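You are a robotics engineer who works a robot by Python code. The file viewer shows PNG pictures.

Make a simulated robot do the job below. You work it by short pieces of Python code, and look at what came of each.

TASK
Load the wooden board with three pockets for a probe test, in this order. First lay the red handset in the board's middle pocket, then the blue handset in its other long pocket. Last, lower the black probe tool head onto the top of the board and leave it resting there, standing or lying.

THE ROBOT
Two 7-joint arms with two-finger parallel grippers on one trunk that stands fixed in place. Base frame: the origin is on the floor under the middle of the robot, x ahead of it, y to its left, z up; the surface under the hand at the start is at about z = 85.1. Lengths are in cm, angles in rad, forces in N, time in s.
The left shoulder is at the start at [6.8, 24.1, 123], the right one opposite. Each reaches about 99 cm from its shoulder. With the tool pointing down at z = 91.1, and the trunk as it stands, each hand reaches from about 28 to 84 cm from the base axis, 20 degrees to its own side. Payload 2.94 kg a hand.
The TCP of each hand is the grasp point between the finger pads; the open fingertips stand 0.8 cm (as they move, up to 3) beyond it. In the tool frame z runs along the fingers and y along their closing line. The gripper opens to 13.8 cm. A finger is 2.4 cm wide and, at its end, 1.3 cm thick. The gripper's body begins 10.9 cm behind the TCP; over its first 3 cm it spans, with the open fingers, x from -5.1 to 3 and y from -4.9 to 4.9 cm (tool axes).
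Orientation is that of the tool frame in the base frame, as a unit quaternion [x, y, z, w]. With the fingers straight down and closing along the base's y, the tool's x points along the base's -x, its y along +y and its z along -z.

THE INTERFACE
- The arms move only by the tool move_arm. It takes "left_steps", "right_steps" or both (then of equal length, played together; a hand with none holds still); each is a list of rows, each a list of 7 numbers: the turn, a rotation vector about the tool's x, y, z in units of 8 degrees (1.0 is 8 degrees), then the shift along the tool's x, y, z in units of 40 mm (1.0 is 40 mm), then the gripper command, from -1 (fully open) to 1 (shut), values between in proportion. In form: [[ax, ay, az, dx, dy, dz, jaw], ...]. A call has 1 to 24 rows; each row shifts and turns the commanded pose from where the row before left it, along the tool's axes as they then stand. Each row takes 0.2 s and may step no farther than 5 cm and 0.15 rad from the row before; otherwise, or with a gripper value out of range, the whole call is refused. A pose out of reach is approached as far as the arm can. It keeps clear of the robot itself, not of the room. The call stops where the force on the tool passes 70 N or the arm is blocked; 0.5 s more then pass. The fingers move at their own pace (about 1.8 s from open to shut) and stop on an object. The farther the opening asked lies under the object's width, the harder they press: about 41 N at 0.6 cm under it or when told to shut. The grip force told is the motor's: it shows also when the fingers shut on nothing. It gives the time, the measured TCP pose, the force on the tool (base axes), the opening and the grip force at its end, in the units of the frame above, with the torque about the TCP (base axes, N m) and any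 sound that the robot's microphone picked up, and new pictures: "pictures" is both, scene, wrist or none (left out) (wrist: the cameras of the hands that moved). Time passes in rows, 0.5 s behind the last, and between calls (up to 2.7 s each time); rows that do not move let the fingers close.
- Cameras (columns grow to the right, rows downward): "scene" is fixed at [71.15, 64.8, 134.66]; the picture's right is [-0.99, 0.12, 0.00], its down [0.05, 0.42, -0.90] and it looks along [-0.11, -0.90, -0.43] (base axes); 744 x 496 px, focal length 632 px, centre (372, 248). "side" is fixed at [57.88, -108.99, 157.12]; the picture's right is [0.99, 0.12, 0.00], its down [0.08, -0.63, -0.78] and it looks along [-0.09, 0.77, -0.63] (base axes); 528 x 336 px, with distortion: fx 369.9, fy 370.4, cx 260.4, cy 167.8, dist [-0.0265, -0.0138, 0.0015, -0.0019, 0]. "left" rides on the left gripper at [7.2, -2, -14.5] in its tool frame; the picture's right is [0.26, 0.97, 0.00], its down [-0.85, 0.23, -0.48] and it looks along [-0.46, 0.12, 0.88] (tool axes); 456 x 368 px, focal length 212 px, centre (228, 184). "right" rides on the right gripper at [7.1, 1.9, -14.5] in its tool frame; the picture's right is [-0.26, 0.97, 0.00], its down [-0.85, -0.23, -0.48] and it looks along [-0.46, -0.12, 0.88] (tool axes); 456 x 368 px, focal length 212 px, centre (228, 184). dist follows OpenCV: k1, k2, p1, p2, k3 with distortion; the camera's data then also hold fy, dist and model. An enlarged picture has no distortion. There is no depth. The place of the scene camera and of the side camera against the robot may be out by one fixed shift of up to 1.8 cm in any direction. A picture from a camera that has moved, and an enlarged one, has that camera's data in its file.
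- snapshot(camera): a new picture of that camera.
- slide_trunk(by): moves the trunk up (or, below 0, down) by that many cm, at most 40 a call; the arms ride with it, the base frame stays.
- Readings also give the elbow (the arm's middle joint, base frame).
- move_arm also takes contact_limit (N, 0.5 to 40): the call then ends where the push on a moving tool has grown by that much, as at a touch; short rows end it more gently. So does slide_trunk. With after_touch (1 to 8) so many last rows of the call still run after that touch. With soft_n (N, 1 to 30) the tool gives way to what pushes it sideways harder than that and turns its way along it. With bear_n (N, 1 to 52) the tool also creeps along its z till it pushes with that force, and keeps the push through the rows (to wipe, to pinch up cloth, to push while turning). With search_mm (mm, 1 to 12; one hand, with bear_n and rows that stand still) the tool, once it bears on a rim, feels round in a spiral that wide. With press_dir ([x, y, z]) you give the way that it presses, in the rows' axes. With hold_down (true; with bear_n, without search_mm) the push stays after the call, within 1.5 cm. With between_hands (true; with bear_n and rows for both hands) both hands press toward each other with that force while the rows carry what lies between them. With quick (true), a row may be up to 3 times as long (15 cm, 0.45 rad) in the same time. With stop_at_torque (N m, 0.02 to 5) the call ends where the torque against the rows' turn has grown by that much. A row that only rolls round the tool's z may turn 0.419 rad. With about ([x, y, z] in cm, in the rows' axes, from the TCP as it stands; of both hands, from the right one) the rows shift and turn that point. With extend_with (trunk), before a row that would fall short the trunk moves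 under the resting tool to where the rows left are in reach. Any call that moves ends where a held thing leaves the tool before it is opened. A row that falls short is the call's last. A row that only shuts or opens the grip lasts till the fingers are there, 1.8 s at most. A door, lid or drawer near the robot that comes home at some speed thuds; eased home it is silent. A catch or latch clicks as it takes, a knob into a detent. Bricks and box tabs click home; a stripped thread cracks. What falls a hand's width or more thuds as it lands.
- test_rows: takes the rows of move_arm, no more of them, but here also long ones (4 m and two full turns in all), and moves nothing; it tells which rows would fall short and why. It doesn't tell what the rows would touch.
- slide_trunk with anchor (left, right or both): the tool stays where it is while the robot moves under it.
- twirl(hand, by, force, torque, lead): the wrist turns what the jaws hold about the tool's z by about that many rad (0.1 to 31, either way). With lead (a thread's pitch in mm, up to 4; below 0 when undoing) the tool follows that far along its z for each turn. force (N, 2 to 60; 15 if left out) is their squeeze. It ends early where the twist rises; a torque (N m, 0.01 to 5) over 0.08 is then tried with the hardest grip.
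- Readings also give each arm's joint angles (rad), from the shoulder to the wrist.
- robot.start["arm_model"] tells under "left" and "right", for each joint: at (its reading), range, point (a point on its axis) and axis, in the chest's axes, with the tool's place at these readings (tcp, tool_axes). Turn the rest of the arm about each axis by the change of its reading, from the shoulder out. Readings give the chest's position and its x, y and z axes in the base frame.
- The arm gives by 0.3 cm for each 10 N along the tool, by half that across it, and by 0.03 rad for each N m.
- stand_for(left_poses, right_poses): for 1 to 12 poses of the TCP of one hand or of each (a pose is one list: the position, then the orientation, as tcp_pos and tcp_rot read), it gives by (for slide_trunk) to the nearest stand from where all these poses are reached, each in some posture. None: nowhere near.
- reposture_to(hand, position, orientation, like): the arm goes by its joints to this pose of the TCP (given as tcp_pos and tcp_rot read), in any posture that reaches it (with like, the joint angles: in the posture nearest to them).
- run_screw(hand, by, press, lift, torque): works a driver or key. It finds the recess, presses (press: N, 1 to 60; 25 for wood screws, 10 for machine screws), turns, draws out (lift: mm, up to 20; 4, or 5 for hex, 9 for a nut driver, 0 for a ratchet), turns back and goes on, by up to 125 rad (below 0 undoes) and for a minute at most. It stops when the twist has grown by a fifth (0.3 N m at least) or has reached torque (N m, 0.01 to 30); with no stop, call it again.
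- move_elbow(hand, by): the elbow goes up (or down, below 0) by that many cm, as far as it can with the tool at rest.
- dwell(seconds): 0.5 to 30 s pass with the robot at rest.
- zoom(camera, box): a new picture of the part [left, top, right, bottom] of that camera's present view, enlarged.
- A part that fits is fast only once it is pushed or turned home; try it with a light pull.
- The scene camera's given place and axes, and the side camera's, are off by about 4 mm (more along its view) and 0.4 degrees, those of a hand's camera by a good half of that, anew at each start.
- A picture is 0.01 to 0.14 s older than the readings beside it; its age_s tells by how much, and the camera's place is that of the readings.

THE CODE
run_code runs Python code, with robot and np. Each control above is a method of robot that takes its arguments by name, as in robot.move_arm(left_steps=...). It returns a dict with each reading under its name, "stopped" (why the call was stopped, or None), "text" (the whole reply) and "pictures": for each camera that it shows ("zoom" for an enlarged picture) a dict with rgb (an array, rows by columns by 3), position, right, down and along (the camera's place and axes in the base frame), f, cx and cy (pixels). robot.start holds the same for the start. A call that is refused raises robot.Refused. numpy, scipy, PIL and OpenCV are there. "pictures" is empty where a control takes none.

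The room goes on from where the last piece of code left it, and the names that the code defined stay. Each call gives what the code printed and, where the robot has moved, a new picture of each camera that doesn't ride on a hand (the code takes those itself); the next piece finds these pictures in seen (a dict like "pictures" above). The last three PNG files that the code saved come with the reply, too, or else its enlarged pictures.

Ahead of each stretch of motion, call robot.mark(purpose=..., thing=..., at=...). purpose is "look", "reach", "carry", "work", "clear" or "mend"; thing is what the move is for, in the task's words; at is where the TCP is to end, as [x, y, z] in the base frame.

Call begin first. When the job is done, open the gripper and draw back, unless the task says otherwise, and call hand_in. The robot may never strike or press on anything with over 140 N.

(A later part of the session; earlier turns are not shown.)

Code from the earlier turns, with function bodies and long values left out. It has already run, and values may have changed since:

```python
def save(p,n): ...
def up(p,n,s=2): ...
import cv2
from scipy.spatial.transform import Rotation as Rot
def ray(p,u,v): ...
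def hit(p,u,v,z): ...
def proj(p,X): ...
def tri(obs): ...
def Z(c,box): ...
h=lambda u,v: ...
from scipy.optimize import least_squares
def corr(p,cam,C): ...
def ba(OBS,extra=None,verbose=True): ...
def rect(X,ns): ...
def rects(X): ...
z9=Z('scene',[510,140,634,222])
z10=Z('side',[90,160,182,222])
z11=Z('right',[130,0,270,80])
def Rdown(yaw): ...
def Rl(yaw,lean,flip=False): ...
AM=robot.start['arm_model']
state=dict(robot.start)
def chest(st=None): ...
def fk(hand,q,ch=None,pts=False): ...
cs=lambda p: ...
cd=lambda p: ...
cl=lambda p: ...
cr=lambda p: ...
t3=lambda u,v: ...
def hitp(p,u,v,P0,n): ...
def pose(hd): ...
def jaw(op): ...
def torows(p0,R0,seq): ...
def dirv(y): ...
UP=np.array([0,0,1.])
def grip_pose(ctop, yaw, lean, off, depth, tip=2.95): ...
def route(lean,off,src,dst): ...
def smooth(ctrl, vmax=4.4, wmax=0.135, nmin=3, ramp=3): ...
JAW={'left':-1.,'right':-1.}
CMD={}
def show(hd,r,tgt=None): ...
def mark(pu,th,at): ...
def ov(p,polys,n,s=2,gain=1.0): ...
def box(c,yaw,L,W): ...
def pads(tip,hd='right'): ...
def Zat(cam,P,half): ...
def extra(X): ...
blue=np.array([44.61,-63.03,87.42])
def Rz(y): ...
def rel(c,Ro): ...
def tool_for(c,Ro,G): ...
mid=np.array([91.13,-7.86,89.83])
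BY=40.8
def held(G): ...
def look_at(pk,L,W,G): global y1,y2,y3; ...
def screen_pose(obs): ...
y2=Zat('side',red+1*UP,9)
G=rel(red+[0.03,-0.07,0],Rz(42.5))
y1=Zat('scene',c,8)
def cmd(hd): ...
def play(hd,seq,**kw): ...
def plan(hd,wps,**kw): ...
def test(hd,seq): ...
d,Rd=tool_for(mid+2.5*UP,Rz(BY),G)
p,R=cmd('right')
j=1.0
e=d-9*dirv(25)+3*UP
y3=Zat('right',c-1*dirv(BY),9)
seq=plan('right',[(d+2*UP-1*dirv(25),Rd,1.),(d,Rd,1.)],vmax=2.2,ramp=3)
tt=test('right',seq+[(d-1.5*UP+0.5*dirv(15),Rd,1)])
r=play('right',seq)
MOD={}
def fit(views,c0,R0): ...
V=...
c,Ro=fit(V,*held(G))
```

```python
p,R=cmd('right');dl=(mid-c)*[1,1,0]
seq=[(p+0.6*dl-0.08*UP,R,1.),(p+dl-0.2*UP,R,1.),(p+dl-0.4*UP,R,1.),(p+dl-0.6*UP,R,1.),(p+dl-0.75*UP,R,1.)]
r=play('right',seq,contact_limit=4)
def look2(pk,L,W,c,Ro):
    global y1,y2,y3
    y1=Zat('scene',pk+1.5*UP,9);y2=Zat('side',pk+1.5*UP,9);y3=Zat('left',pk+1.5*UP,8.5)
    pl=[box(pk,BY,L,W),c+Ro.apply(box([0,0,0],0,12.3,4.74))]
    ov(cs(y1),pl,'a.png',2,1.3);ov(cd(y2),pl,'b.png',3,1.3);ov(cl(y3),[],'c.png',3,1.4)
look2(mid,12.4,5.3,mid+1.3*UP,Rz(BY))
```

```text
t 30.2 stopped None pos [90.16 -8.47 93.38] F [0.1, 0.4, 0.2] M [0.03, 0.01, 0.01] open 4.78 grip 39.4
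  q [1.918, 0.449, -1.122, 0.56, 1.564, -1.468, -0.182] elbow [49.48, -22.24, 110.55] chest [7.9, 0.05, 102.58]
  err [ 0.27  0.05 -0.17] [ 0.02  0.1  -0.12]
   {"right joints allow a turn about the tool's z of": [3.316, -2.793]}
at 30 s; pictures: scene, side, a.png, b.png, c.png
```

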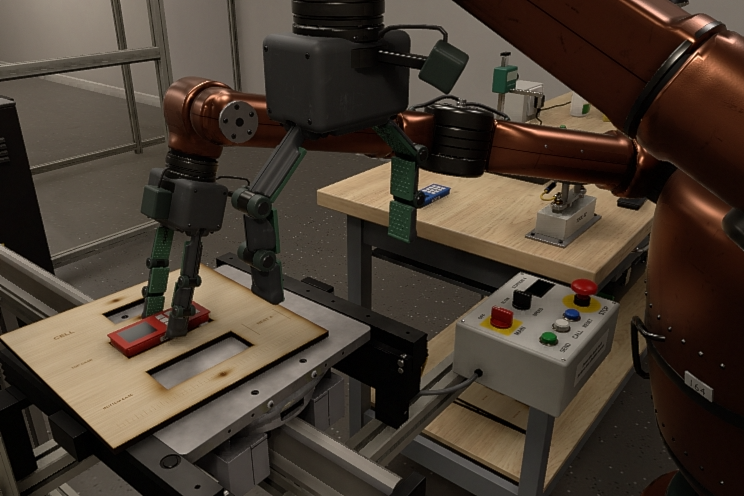

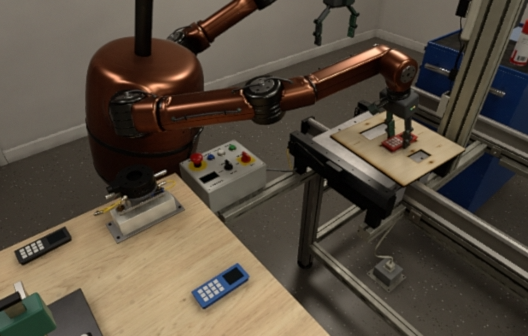

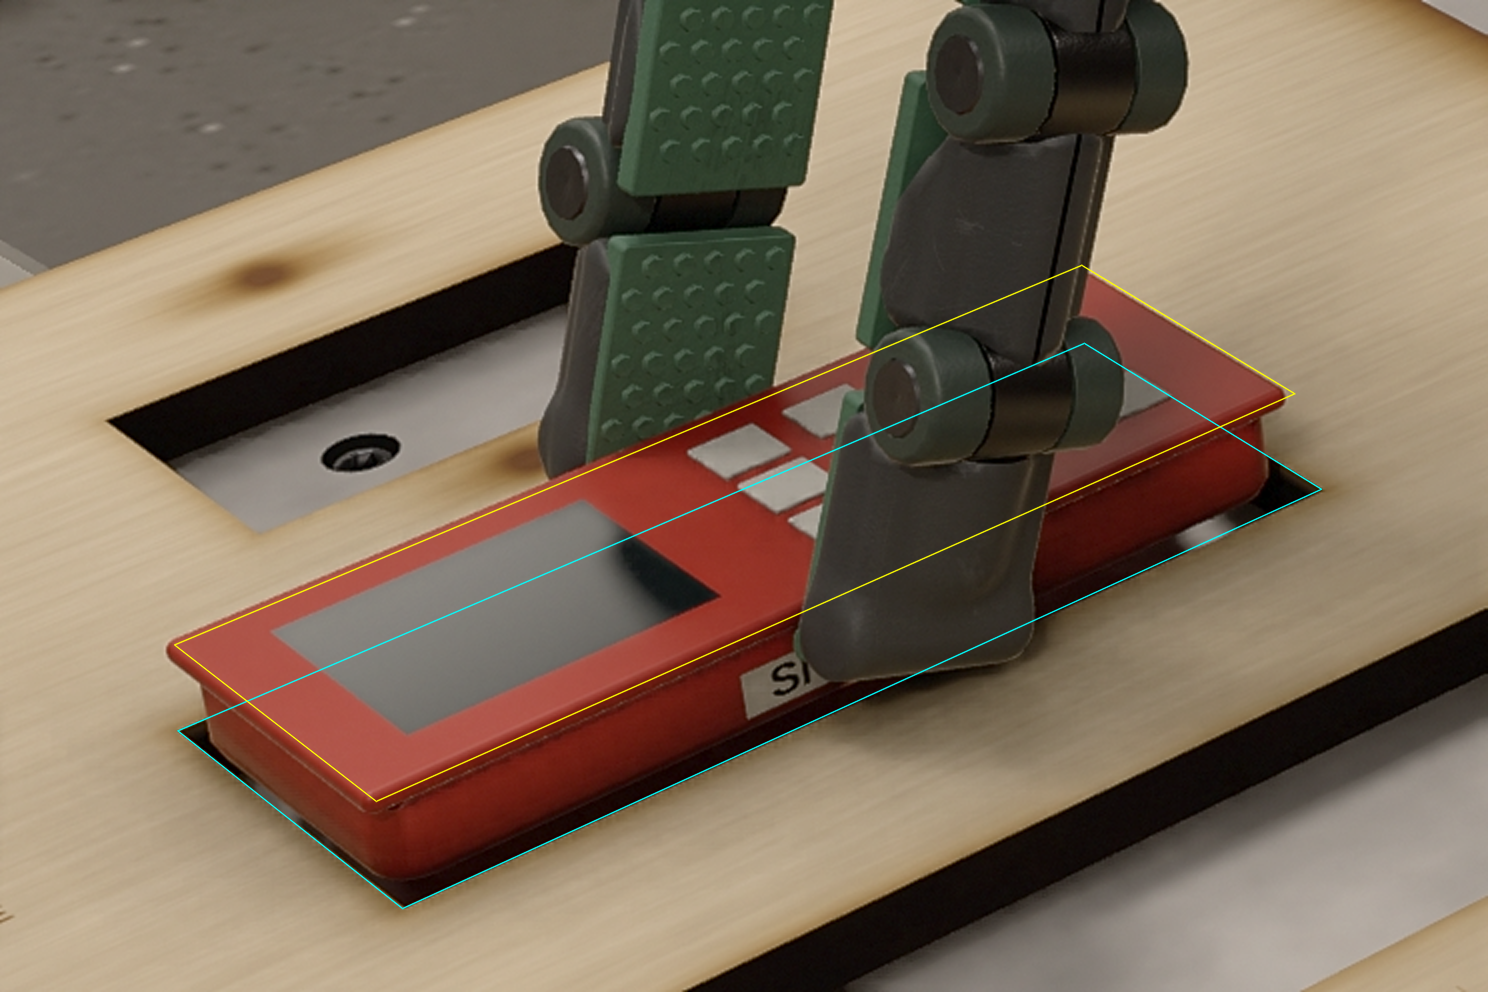

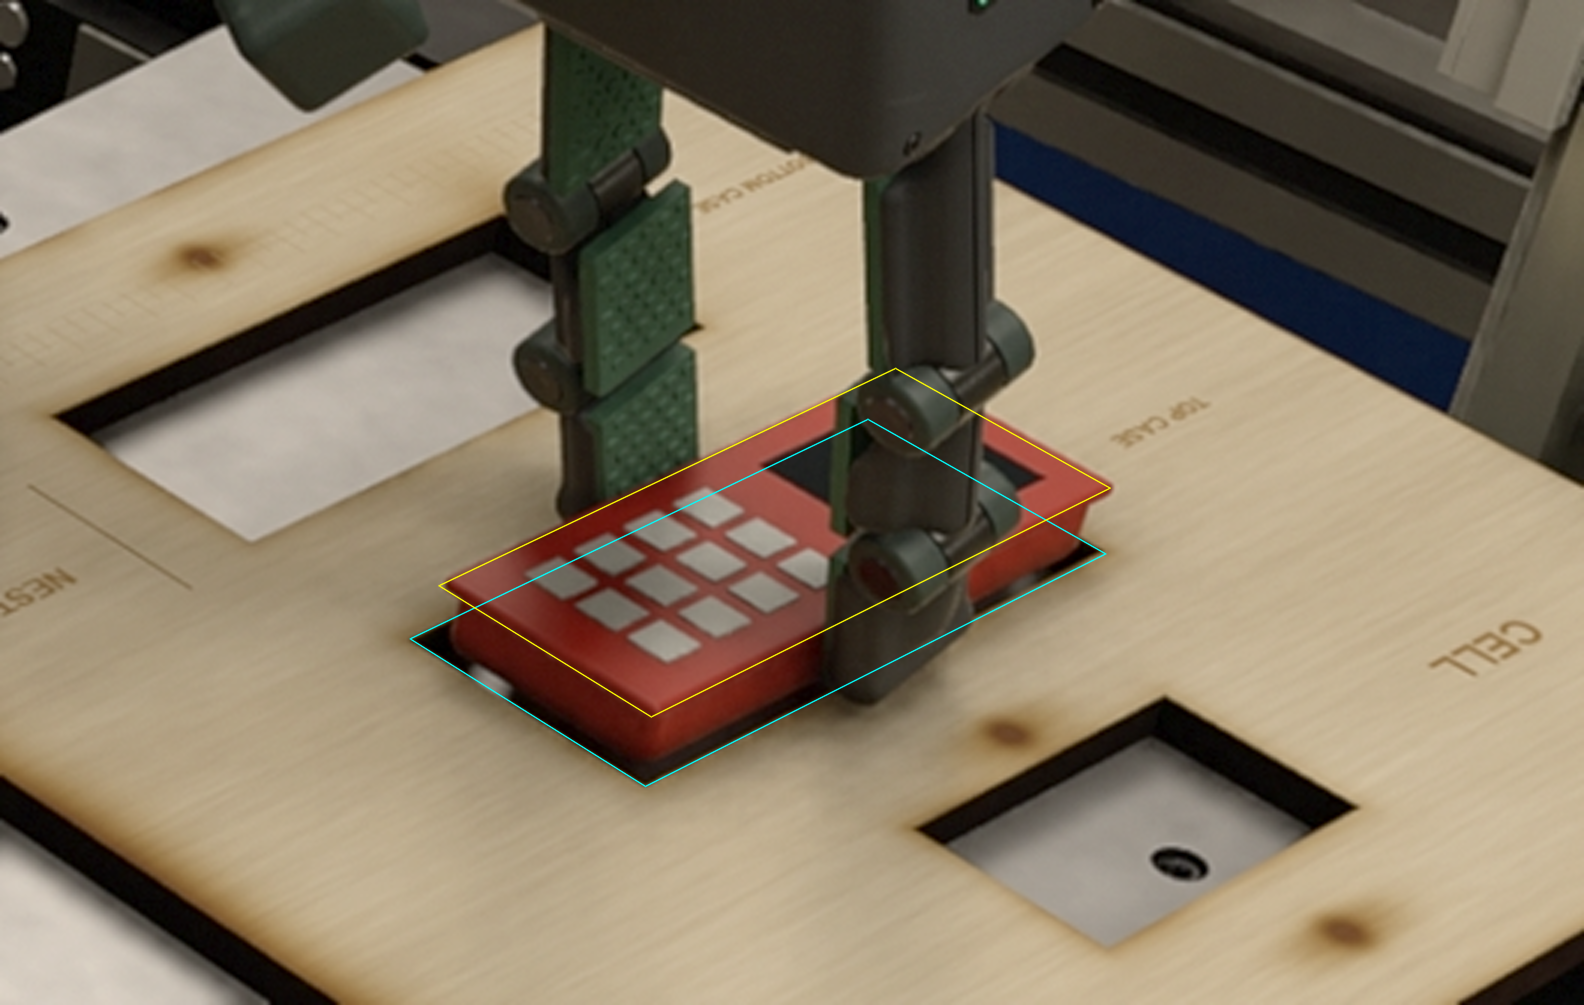

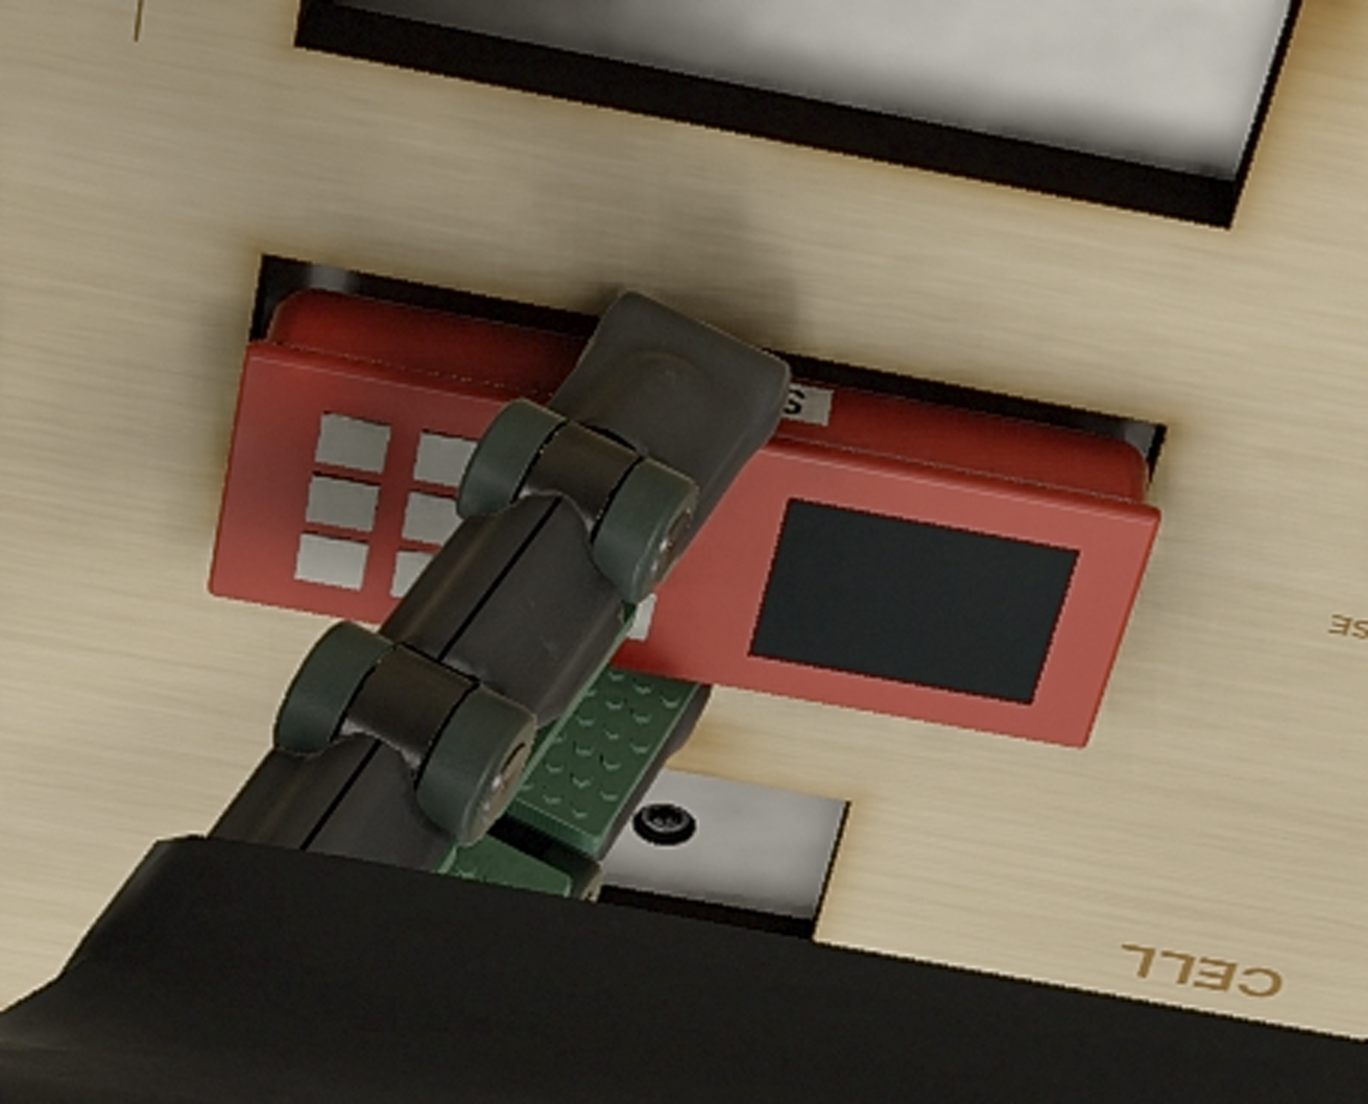

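```python
p,R=cmd('right')
back=p+5*UP-10*dirv(30)
mark('clear','red handset',back)
r=play('right',[(p,R,jaw(6.6))])
look2(mid,12.4,5.3,mid+0.6*UP,Rz(BY))
```

```text
t 31.4 stopped None pos [90.18 -8.45 93.34] F [-1.0, -0.5, 0.2] M [-0.01, -0.01, 0.0] open 6.64 grip 0.1
  q [1.918, 0.447, -1.122, 0.557, 1.564, -1.468, -0.183] elbow [49.6, -22.6, 110.64] chest [7.91, 0.05, 102.58]
  err [ 0.29  0.07 -0.21] [ 0.02  0.1  -0.12]
   {'left_mean force': [0.2, -0.07, 0.21], 'right_mean force': [0.07, 0.09, 0.4], "right joints allow a turn about the tool's z of": [3.316, -2.793]}
at 31 s; pictures: scene, side, a.png, b.png, c.png
```

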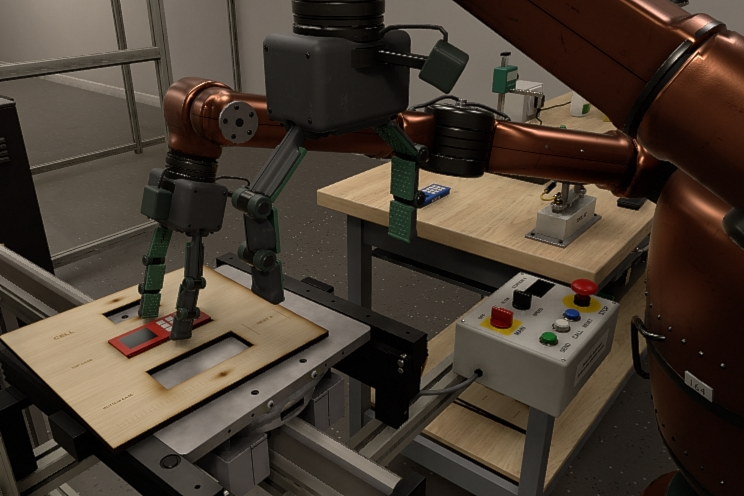

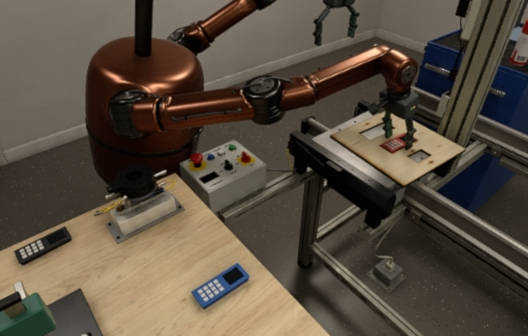

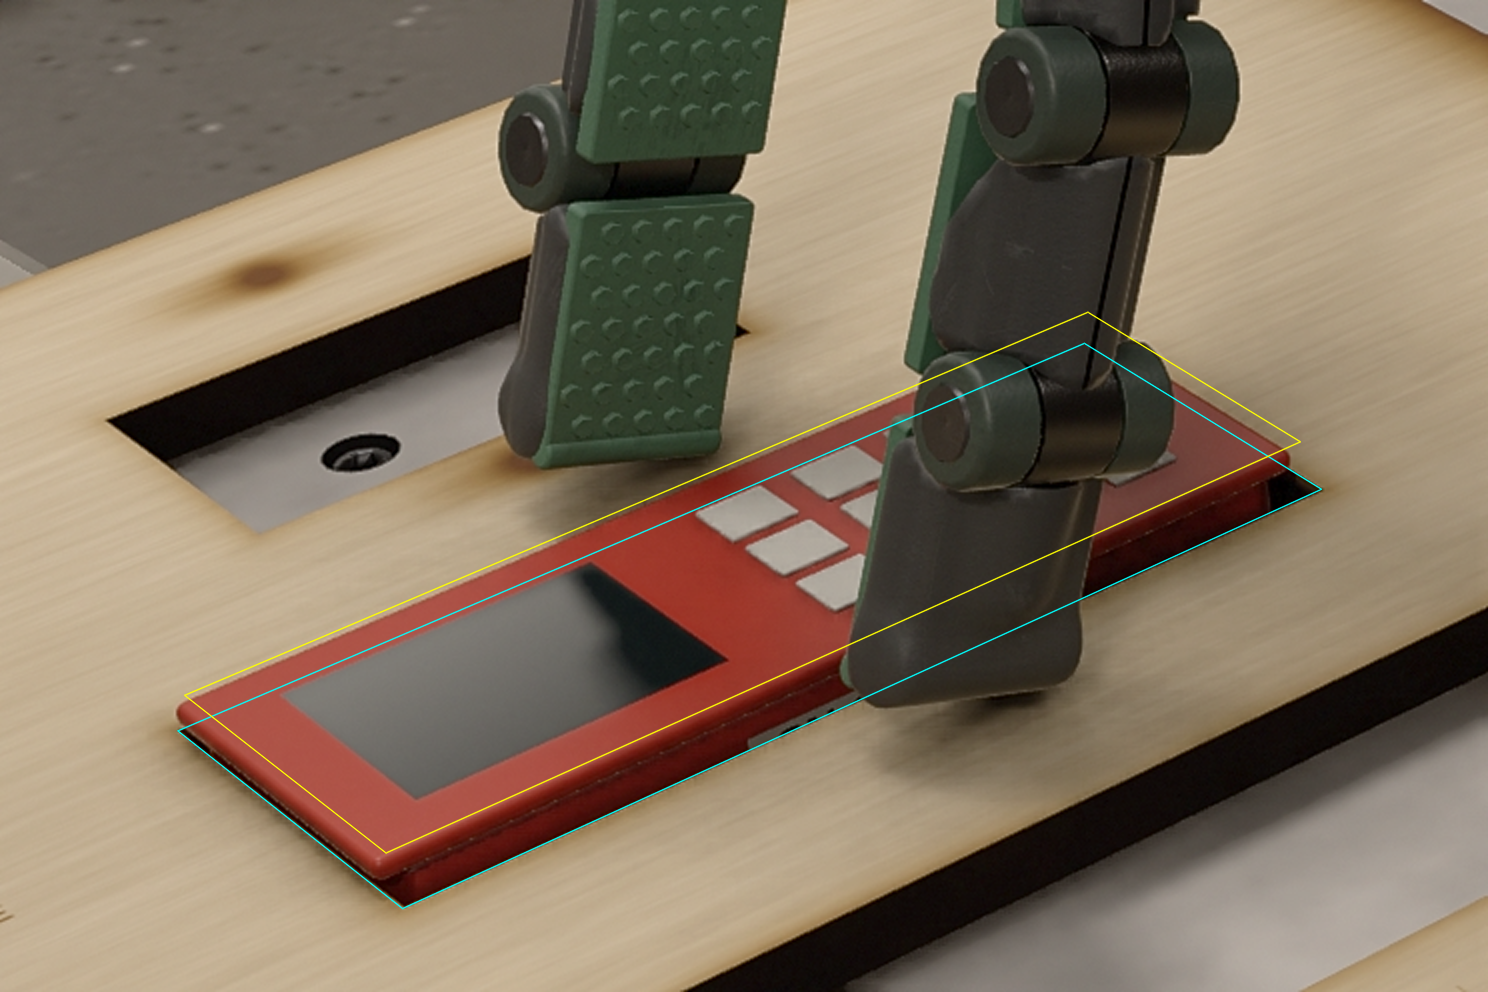

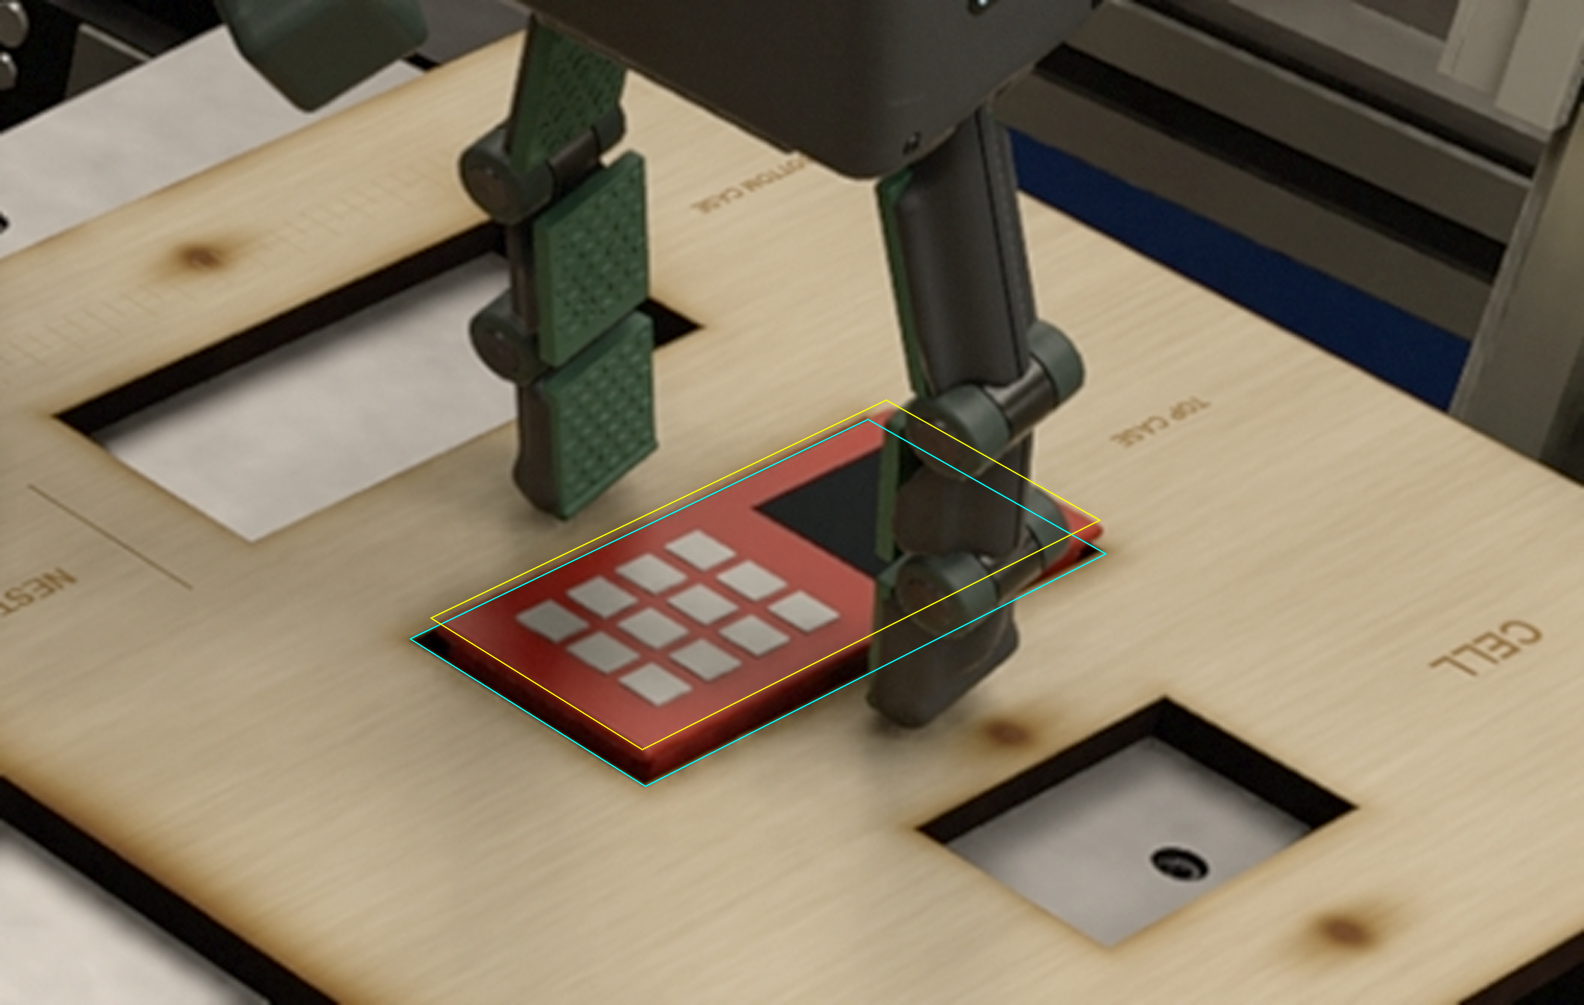

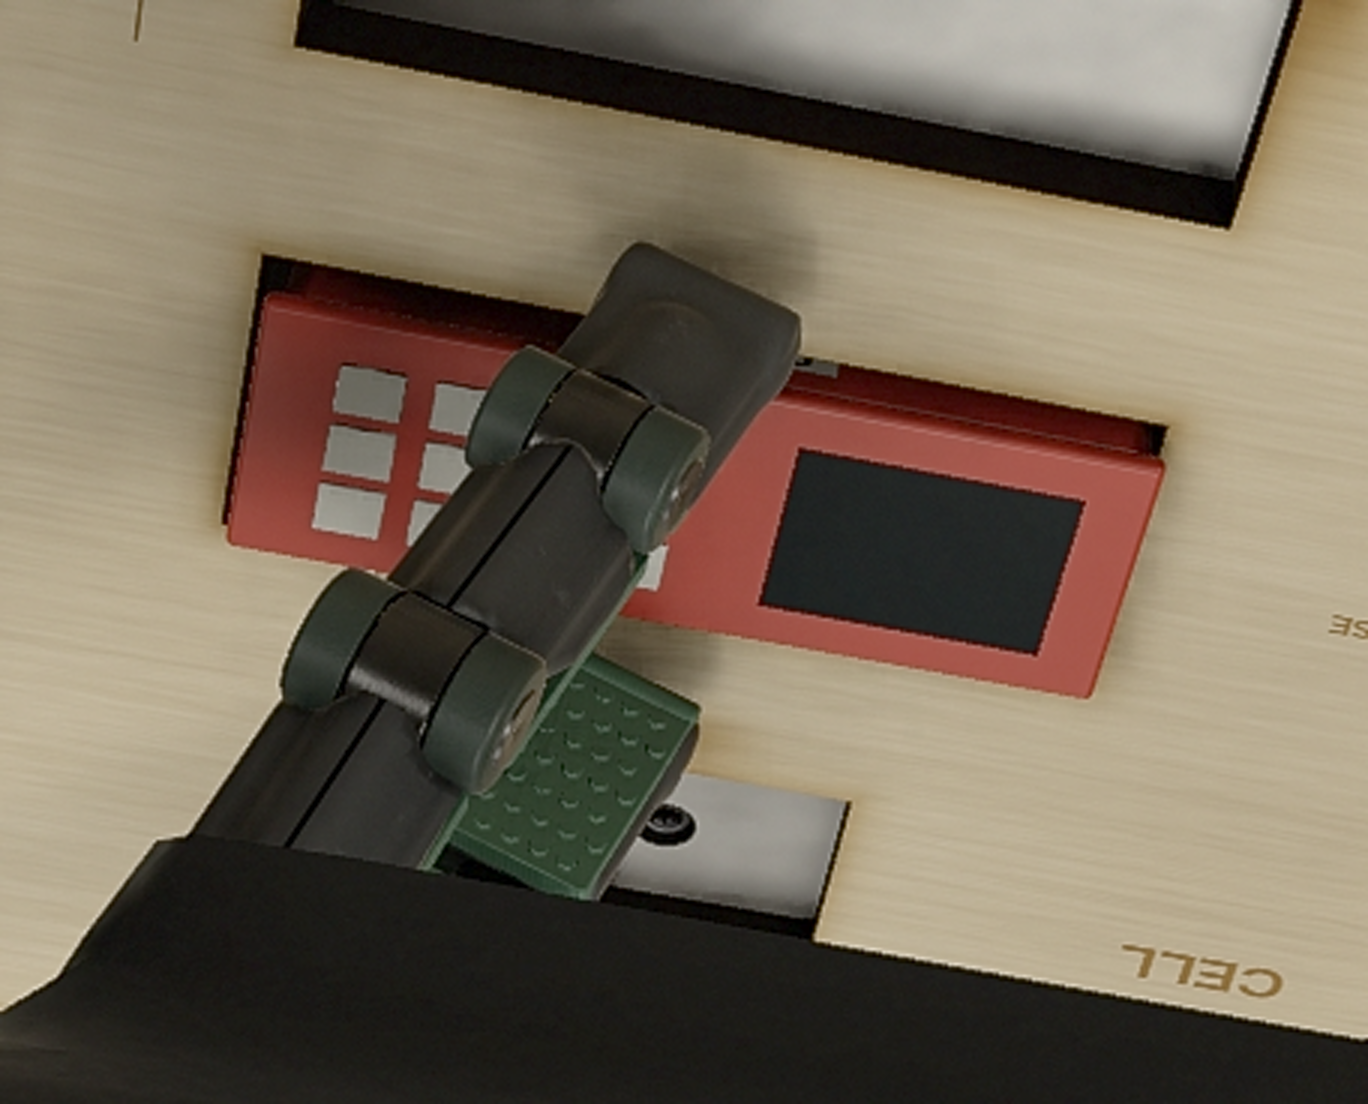

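```python
S9,D10,R11=cs(z9),cd(z10),cr(z11)
top=tri([(S9,*h(779,207)),(D10,*t3(766,252))])[0];print('top',top)
HY=45;RH=Rz(HY)
loc=lambda P:RH.inv().apply(np.array(P)-top).round(2)
n=dirv(HY+90)
print('pin+',loc(tri([(S9,*h(552,490)),(D10,*t3(1277,185))])[0]))
print('pin-',loc(hitp(D10,*t3(300,608),top,n)))
print('knob end c',loc(hitp(D10,*t3(328,495),top,n)),'knob base',loc(hitp(D10,*t3(400,466),top,n)))
print('box top corners',loc(tri([(S9,*h(838,113)),(D10,*t3(424,464))])[0]),loc(tri([(S9,*h(997,143)),(D10,*t3(356,370))])[0]))
bc=tri([(S9,*h(838,113)),(D10,*t3(424,464))])[0]
print('box bottom',loc(hitp(D10,*t3(452,556),bc,n)),'box inner',loc(hitp(D10,*t3(522,420),bc,n)))
print('fitting+',loc(tri([(S9,*h(595,635)),(D10,*t3(1160,390))])[0]),'fitting-',loc(hitp(D10,*t3(528,690),top,n)))
vn=S9['position']-top;vn[2]=0
for nm,uv in [('top L',(489,195)),('top R',(1072,235)),('low L',(441,415)),('low R',(1057,465)),('mid L',(458,310)),('mid R',(1068,362))]:
    q=hitp(S9,*h(*uv),top,vn);print(nm,np.linalg.norm((q-top)[:2]).round(2),(q-top)[2].round(2))
fr=top+vn/np.linalg.norm(vn)*4.6
for nm,uv in [('step',(760,412)),('grey top',(752,499)),('grey bottom',(748,541))]: print(nm,loc(hitp(S9,*h(*uv),fr,vn)))
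print('hose loop',loc(tri([(S9,*h(378,700)),(D10,*t3(1428,362)),(R11,*t3(1075,420))])[0]))
print('filter end',loc(tri([(S9,*h(438,615)),(D10,*t3(1250,482)),(R11,*t3(780,325))])[0]))
y1=Zat('side',top-4*UP,11)
print('hose elbow', loc(hitp(D10,*t3(120,885),top-2.3*n,n)),'cube',loc(hitp(D10,*t3(620,605),top-2.3*n,n)))
pf=top+dirv(45)*5.2
for nm,uv in [('plate L',(480,790)),('hex L',(507,855)),('hex R',(628,860)),('plate top c',(575,772))]: print(nm,loc(hitp(S9,*h(*uv),pf,vn)))
ov(S9,[],'a.png',2,2.2);ov(D10,[],'b.png',3,2.2);ov(cd(y1),[],'c.png',3,1.8)
```

```text
top [ 20.54 -44.5  100.5 ]
pin+ [ 7.81 -0.06 -2.66]
pin- [-7.77  0.   -2.67]
knob end c [-6.89 -0.   -0.94] knob base [-5.84 -0.   -0.98]
box top corners [-5.76 -1.34 -0.02] [-5.76  1.31 -0.04]
box bottom [-5.8  -1.34 -1.8 ] box inner [-4.29 -1.34 -0.  ]
fitting+ [ 5.28 -0.01 -5.66] fitting- [-5.17 -0.   -5.93]
top L 4.41 -0.25
top R 4.39 -0.01
low L 4.71 -3.95
low R 4.72 -3.73
mid L 4.65 -2.18
mid R 4.63 -2.05
step [ 4.27  1.71 -1.92]
grey top [ 4.25  1.78 -3.32]
grey bottom [ 4.24  1.81 -3.99]
hose loop [ 9.1  -1.65 -6.02]
filter end [ 5.36 -2.56 -5.88]
hose elbow [-11.58  -2.3   -4.08] cube [-3.99 -2.3  -3.14]
plate L [ 5.69 -1.34 -8.44]
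hex L [ 5.5  -0.84 -9.47]
hex R [ 4.88  0.88 -9.32]
plate top c [ 5.21 -0.04 -7.96]
at 31 s; pictures: a.png, b.png, c.png
```

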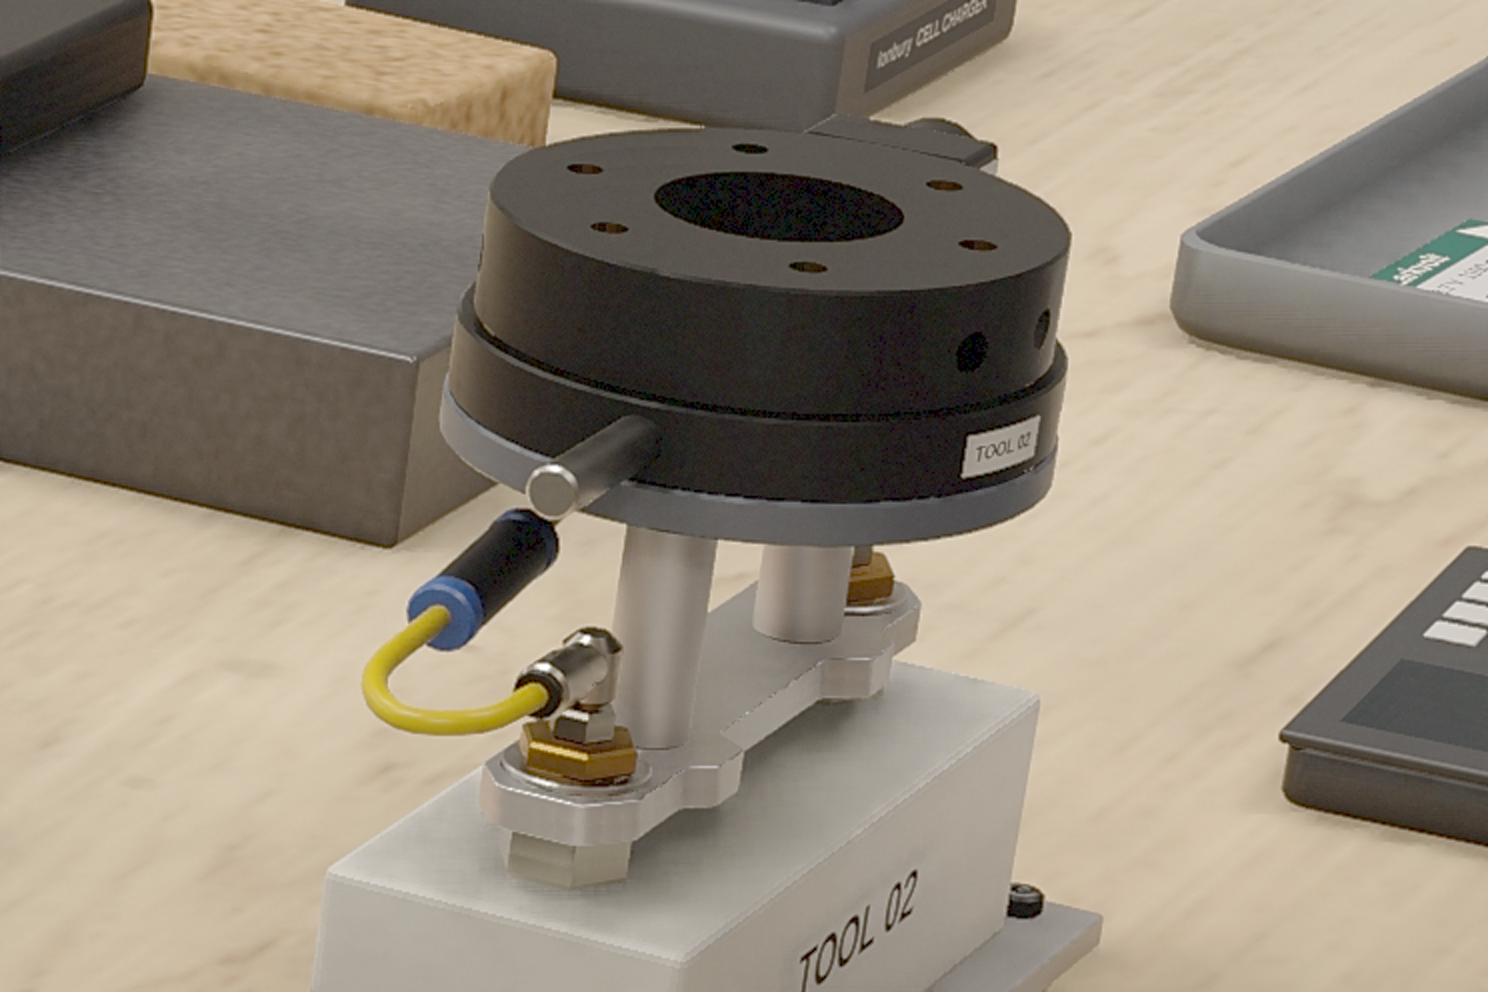

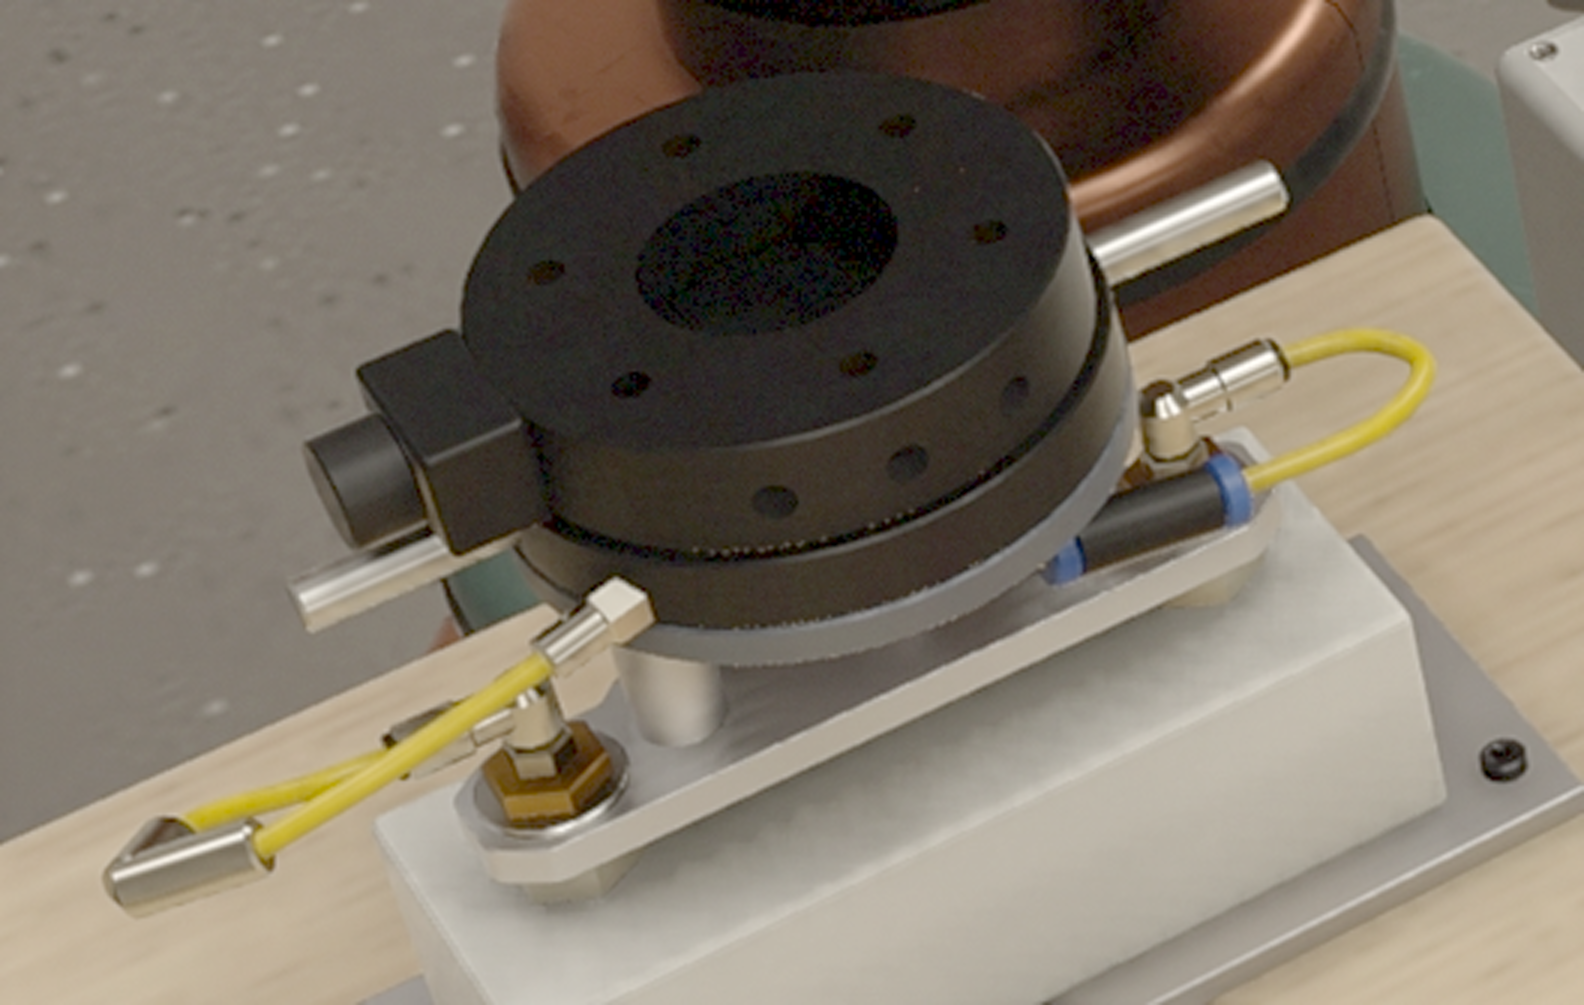

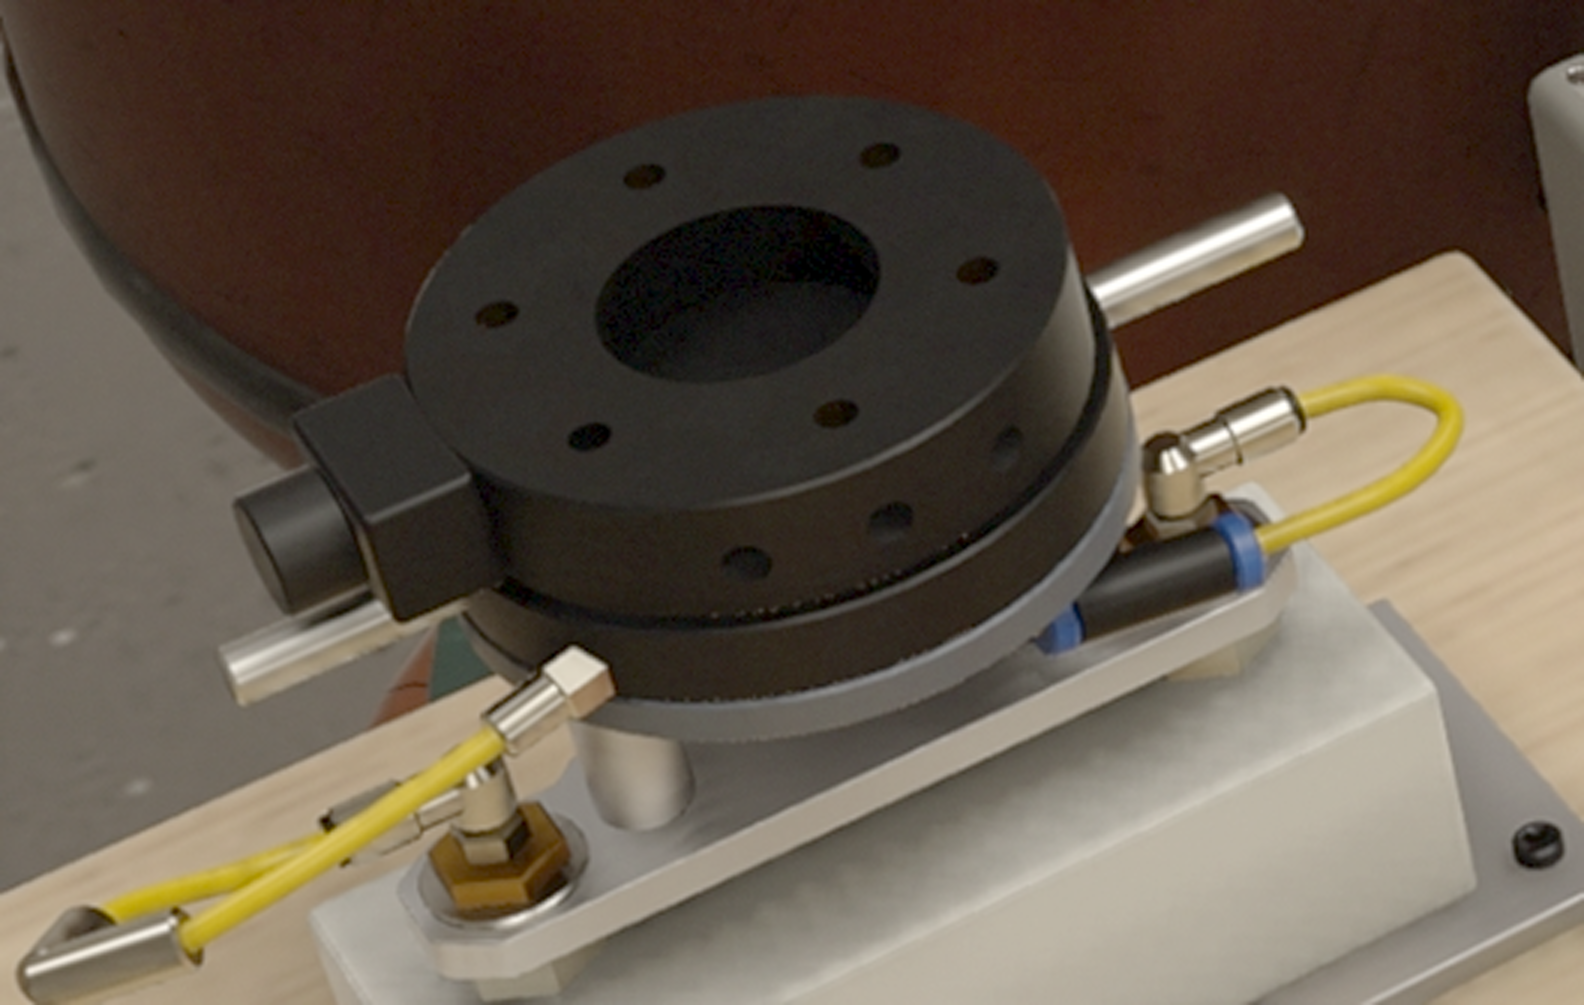

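```python
def head_grip(yaw,lean,flip=False,zc=-3.0,tipc=1.1):
    R=Rl(yaw,lean,flip); return top+zc*UP-R.apply([0,0,tipc]),R
for yaw in (45,95,-85):
    for lean in (-10,0,10,20,30):
        t,R=head_grip(yaw,lean)
        print(yaw,lean,robot.stand_for(right_poses=[list(t)+list(R.as_quat()),list(t+9*UP)+list(R.as_quat())])['by'],end=' | ')
    print()
def chest_at(by):
    a=np.interp(by,[-18,-11,0],[0.2024,0.1503,0.0694]);x=np.interp(by,[-18,-11,0],[7.9,5.52,2.5])
    return np.array([x,0,120.6+by]),Rot.from_euler('y',a).as_matrix()
RNG=np.array(AM['right']['range'])
def ik(p,R,q0,ch,it=60):
    q=np.array(q0,float);Rm=R.as_matrix()
    for _ in range(it):
        T,RR,P,AX=fk('right',q,ch,True)
        e=np.r_[(p-T)/30,cv2.Rodrigues(Rm@RR.T)[0].ravel()]
        J=np.vstack([np.cross(AX,T-P).T/30,AX.T])
        Jp=J.T@np.linalg.inv(J@J.T+1e-3*np.eye(6))
        u=(q-RNG.mean(1))/(np.ptp(RNG,axis=1)/2)
        dq=Jp@e-(np.eye(7)-Jp@J)@(0.05*u**5)
        q=np.clip(q+dq*min(1,0.2/np.abs(dq).max()),RNG[:,0],RNG[:,1])
    return q,np.linalg.norm(e),P
q0=[0.876,2.178,-1.456,2.271,1.925,-0.562,-0.651]
for by in (0,-4,-10):
  for yaw,lean in((45,20),(95,0),(95,10),(95,20),(95,30)):
    t,R=head_grip(yaw,lean);q,e,P=ik(t,R,q0,chest_at(by));print(by,yaw,lean,q.round(2),round(e,3),P[3].round(0),P[5].round(0))
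```

```text
45 -10 0.0 | 45 0 0.0 | 45 10 0.0 | 45 20 0.0 | 45 30 0.0 | 
95 -10 0.0 | 95 0 0.0 | 95 10 0.0 | 95 20 0.0 | 95 30 0.0 | 
-85 -10 0.0 | -85 0 0.0 | -85 10 0.0 | -85 20 0.0 | -85 30 -10.0 | 
0 45 20 [ 0.81  2.57 -1.36  2.51  2.28 -0.55 -0.96] 0.254 [ -7. -49. 146.] [ 18. -56. 121.]
0 95 0 [ 1.04  2.57 -1.29  2.51  1.82 -0.99 -1.2 ] 0.545 [-10. -50. 143.] [ 22. -54. 129.]
0 95 10 [ 0.98  2.57 -1.28  2.51  2.07 -0.95 -1.43] 0.327 [-10. -50. 144.] [ 22. -55. 127.]
0 95 20 [ 1.13  2.5  -1.42  2.51  2.22 -1.05 -1.59] 0.059 [-10. -53. 141.] [ 21. -55. 123.]
0 95 30 [ 1.23  2.45 -1.56  2.4   2.37 -1.15 -1.75] 0.0 [ -9. -54. 138.] [ 22. -58. 121.]
-4 45 20 [ 1.07  2.57 -1.36  2.51  2.31 -0.79 -0.91] 0.269 [ -9. -51. 139.] [ 21. -55. 120.]
-4 95 0 [ 1.31  2.57 -1.28  2.51  1.97 -1.21 -1.24] 0.433 [-11. -52. 135.] [ 24. -53. 128.]
-4 95 10 [ 1.28  2.57 -1.31  2.51  2.15 -1.19 -1.42] 0.232 [-11. -52. 135.] [ 23. -54. 125.]
-4 95 20 [ 1.28  2.57 -1.38  2.51  2.3  -1.22 -1.59] 0.035 [-11. -52. 135.] [ 22. -54. 123.]
-4 95 30 [ 1.33  2.55 -1.49  2.41  2.43 -1.29 -1.72] 0.0 [-11. -53. 134.] [ 22. -58. 121.]
-10 45 20 [ 1.63  2.57 -1.31  2.51  2.33 -1.3  -0.7 ] 0.366 [-11. -54. 124.] [ 25. -52. 123.]
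-10 95 0 [ 1.75  2.57 -1.22  2.51  2.19 -1.62 -1.2 ] 0.302 [-11. -54. 122.] [ 24. -50. 128.]
-10 95 10 [ 1.71  2.57 -1.28  2.51  2.28 -1.58 -1.32] 0.161 [-11. -54. 122.] [ 25. -51. 125.]
-10 95 20 [ 1.62  2.57 -1.34  2.51  2.39 -1.54 -1.49] 0.155 [-10. -54. 124.] [ 25. -52. 122.]
-10 95 30 [ 1.51  2.57 -1.39  2.38  2.52 -1.51 -1.65] 0.118 [-10. -53. 126.] [ 25. -57. 120.]
at 31 s; pictures: scene, side
```

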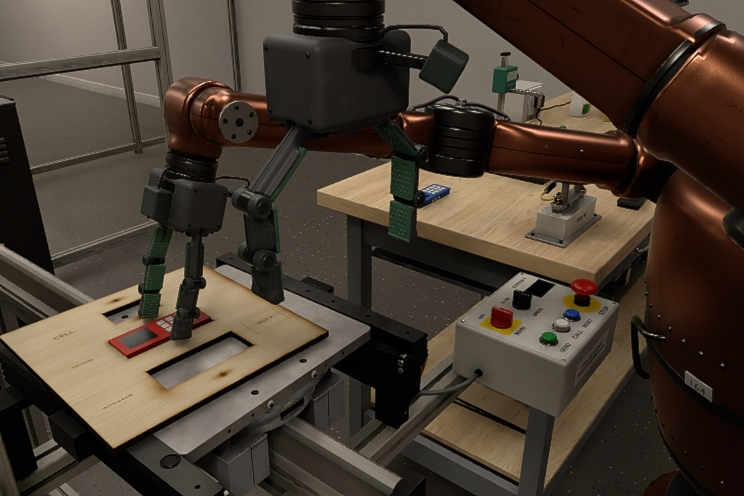

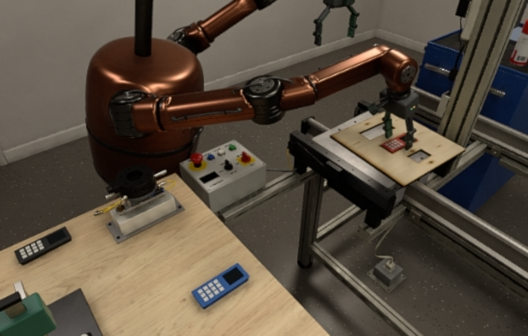

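```python
CMD['right']=pose('right');p,R=cmd('right');j=jaw(6.8)
back=np.array([76,-23,99.])
seq=plan('right',[(p+4*UP-2*dirv(BY),R,j),(back,R,j)],vmax=4);tt=test('right',seq);print(len(seq),tt)
assert 'every row' in tt
mark('clear','red handset',back);r=play('right',seq)
g,Rg=grip_pose(blue,44.95,20.5,1.4,1.32,tip=3.0);pre=g+2.8*UP
mark('reach','blue handset',g)
r=robot.slide_trunk(by=18,anchor='both');state.update(r);show('right',r);print(r['left_tcp_pos'])
CMD['right']=pose('right');CMD['left']=pose('left')
seq=plan('right',[(pre+8*UP,Rg,j),(pre,Rg,j)]);tt=test('right',seq+[(g,Rg,0)]);print(len(seq),tt)
assert 'every row' in tt
r=play('right',seq)
y1=Zat('scene',blue+2*UP,9);y2=Zat('side',blue+2*UP,10);y3=Zat('right',blue,9)
pl=pads(2.85)+[box(blue,44.95,12.3,4.74)]
ov(cs(y1),pl,'a.png');ov(cd(y2),pl,'b.png',3);ov(cr(y3),pl,'c.png',3)
```

```text
8 every row is in reach
t 33.6 stopped None pos [ 75.76 -23.24  98.86] F [0.3, -0.4, 0.8] M [-0.01, 0.0, 0.02] open 6.64 grip 0.1
  q [1.731, 1.138, -0.997, 1.574, 1.696, -1.566, 0.155] elbow [41.2, -47.27, 111.64] chest [7.95, -0.02, 102.61]
  err [-0.24 -0.24 -0.14] [ 0.15 -0.07  0.01]
   {"right joints allow a turn about the tool's z of": [2.793, -3.142]}
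t 37.1 stopped None pos [ 75.84 -23.09  98.78] F [-0.4, -0.1, -0.1] M [0.03, -0.03, -0.01] open 6.64 grip 0.0
  q [1.403, 0.967, -1.162, 1.447, 1.55, -1.271, 0.059] elbow [37.86, -45.57, 122.34] chest [2.47, -0.13, 120.34]
[68.88, 19.05, 112.88]
15 every row is in reach
t 40.5 stopped None pos [ 43.72 -64.07  92.22] F [0.0, -0.6, 0.8] M [0.01, 0.01, 0.01] open 6.64 grip 0.1
  q [0.784, 1.96, -1.175, 1.738, 2.239, -0.881, -1.009] elbow [7.49, -59.97, 133.23] chest [2.49, -0.14, 120.57]
  err [ 0.05 -0.1   0.09] [ 0.08  0.1  -0.03]
   {"right joints allow a turn about the tool's z of": [4.014, -1.92]}
at 40 s; pictures: scene, side, a.png, b.png, c.png
```

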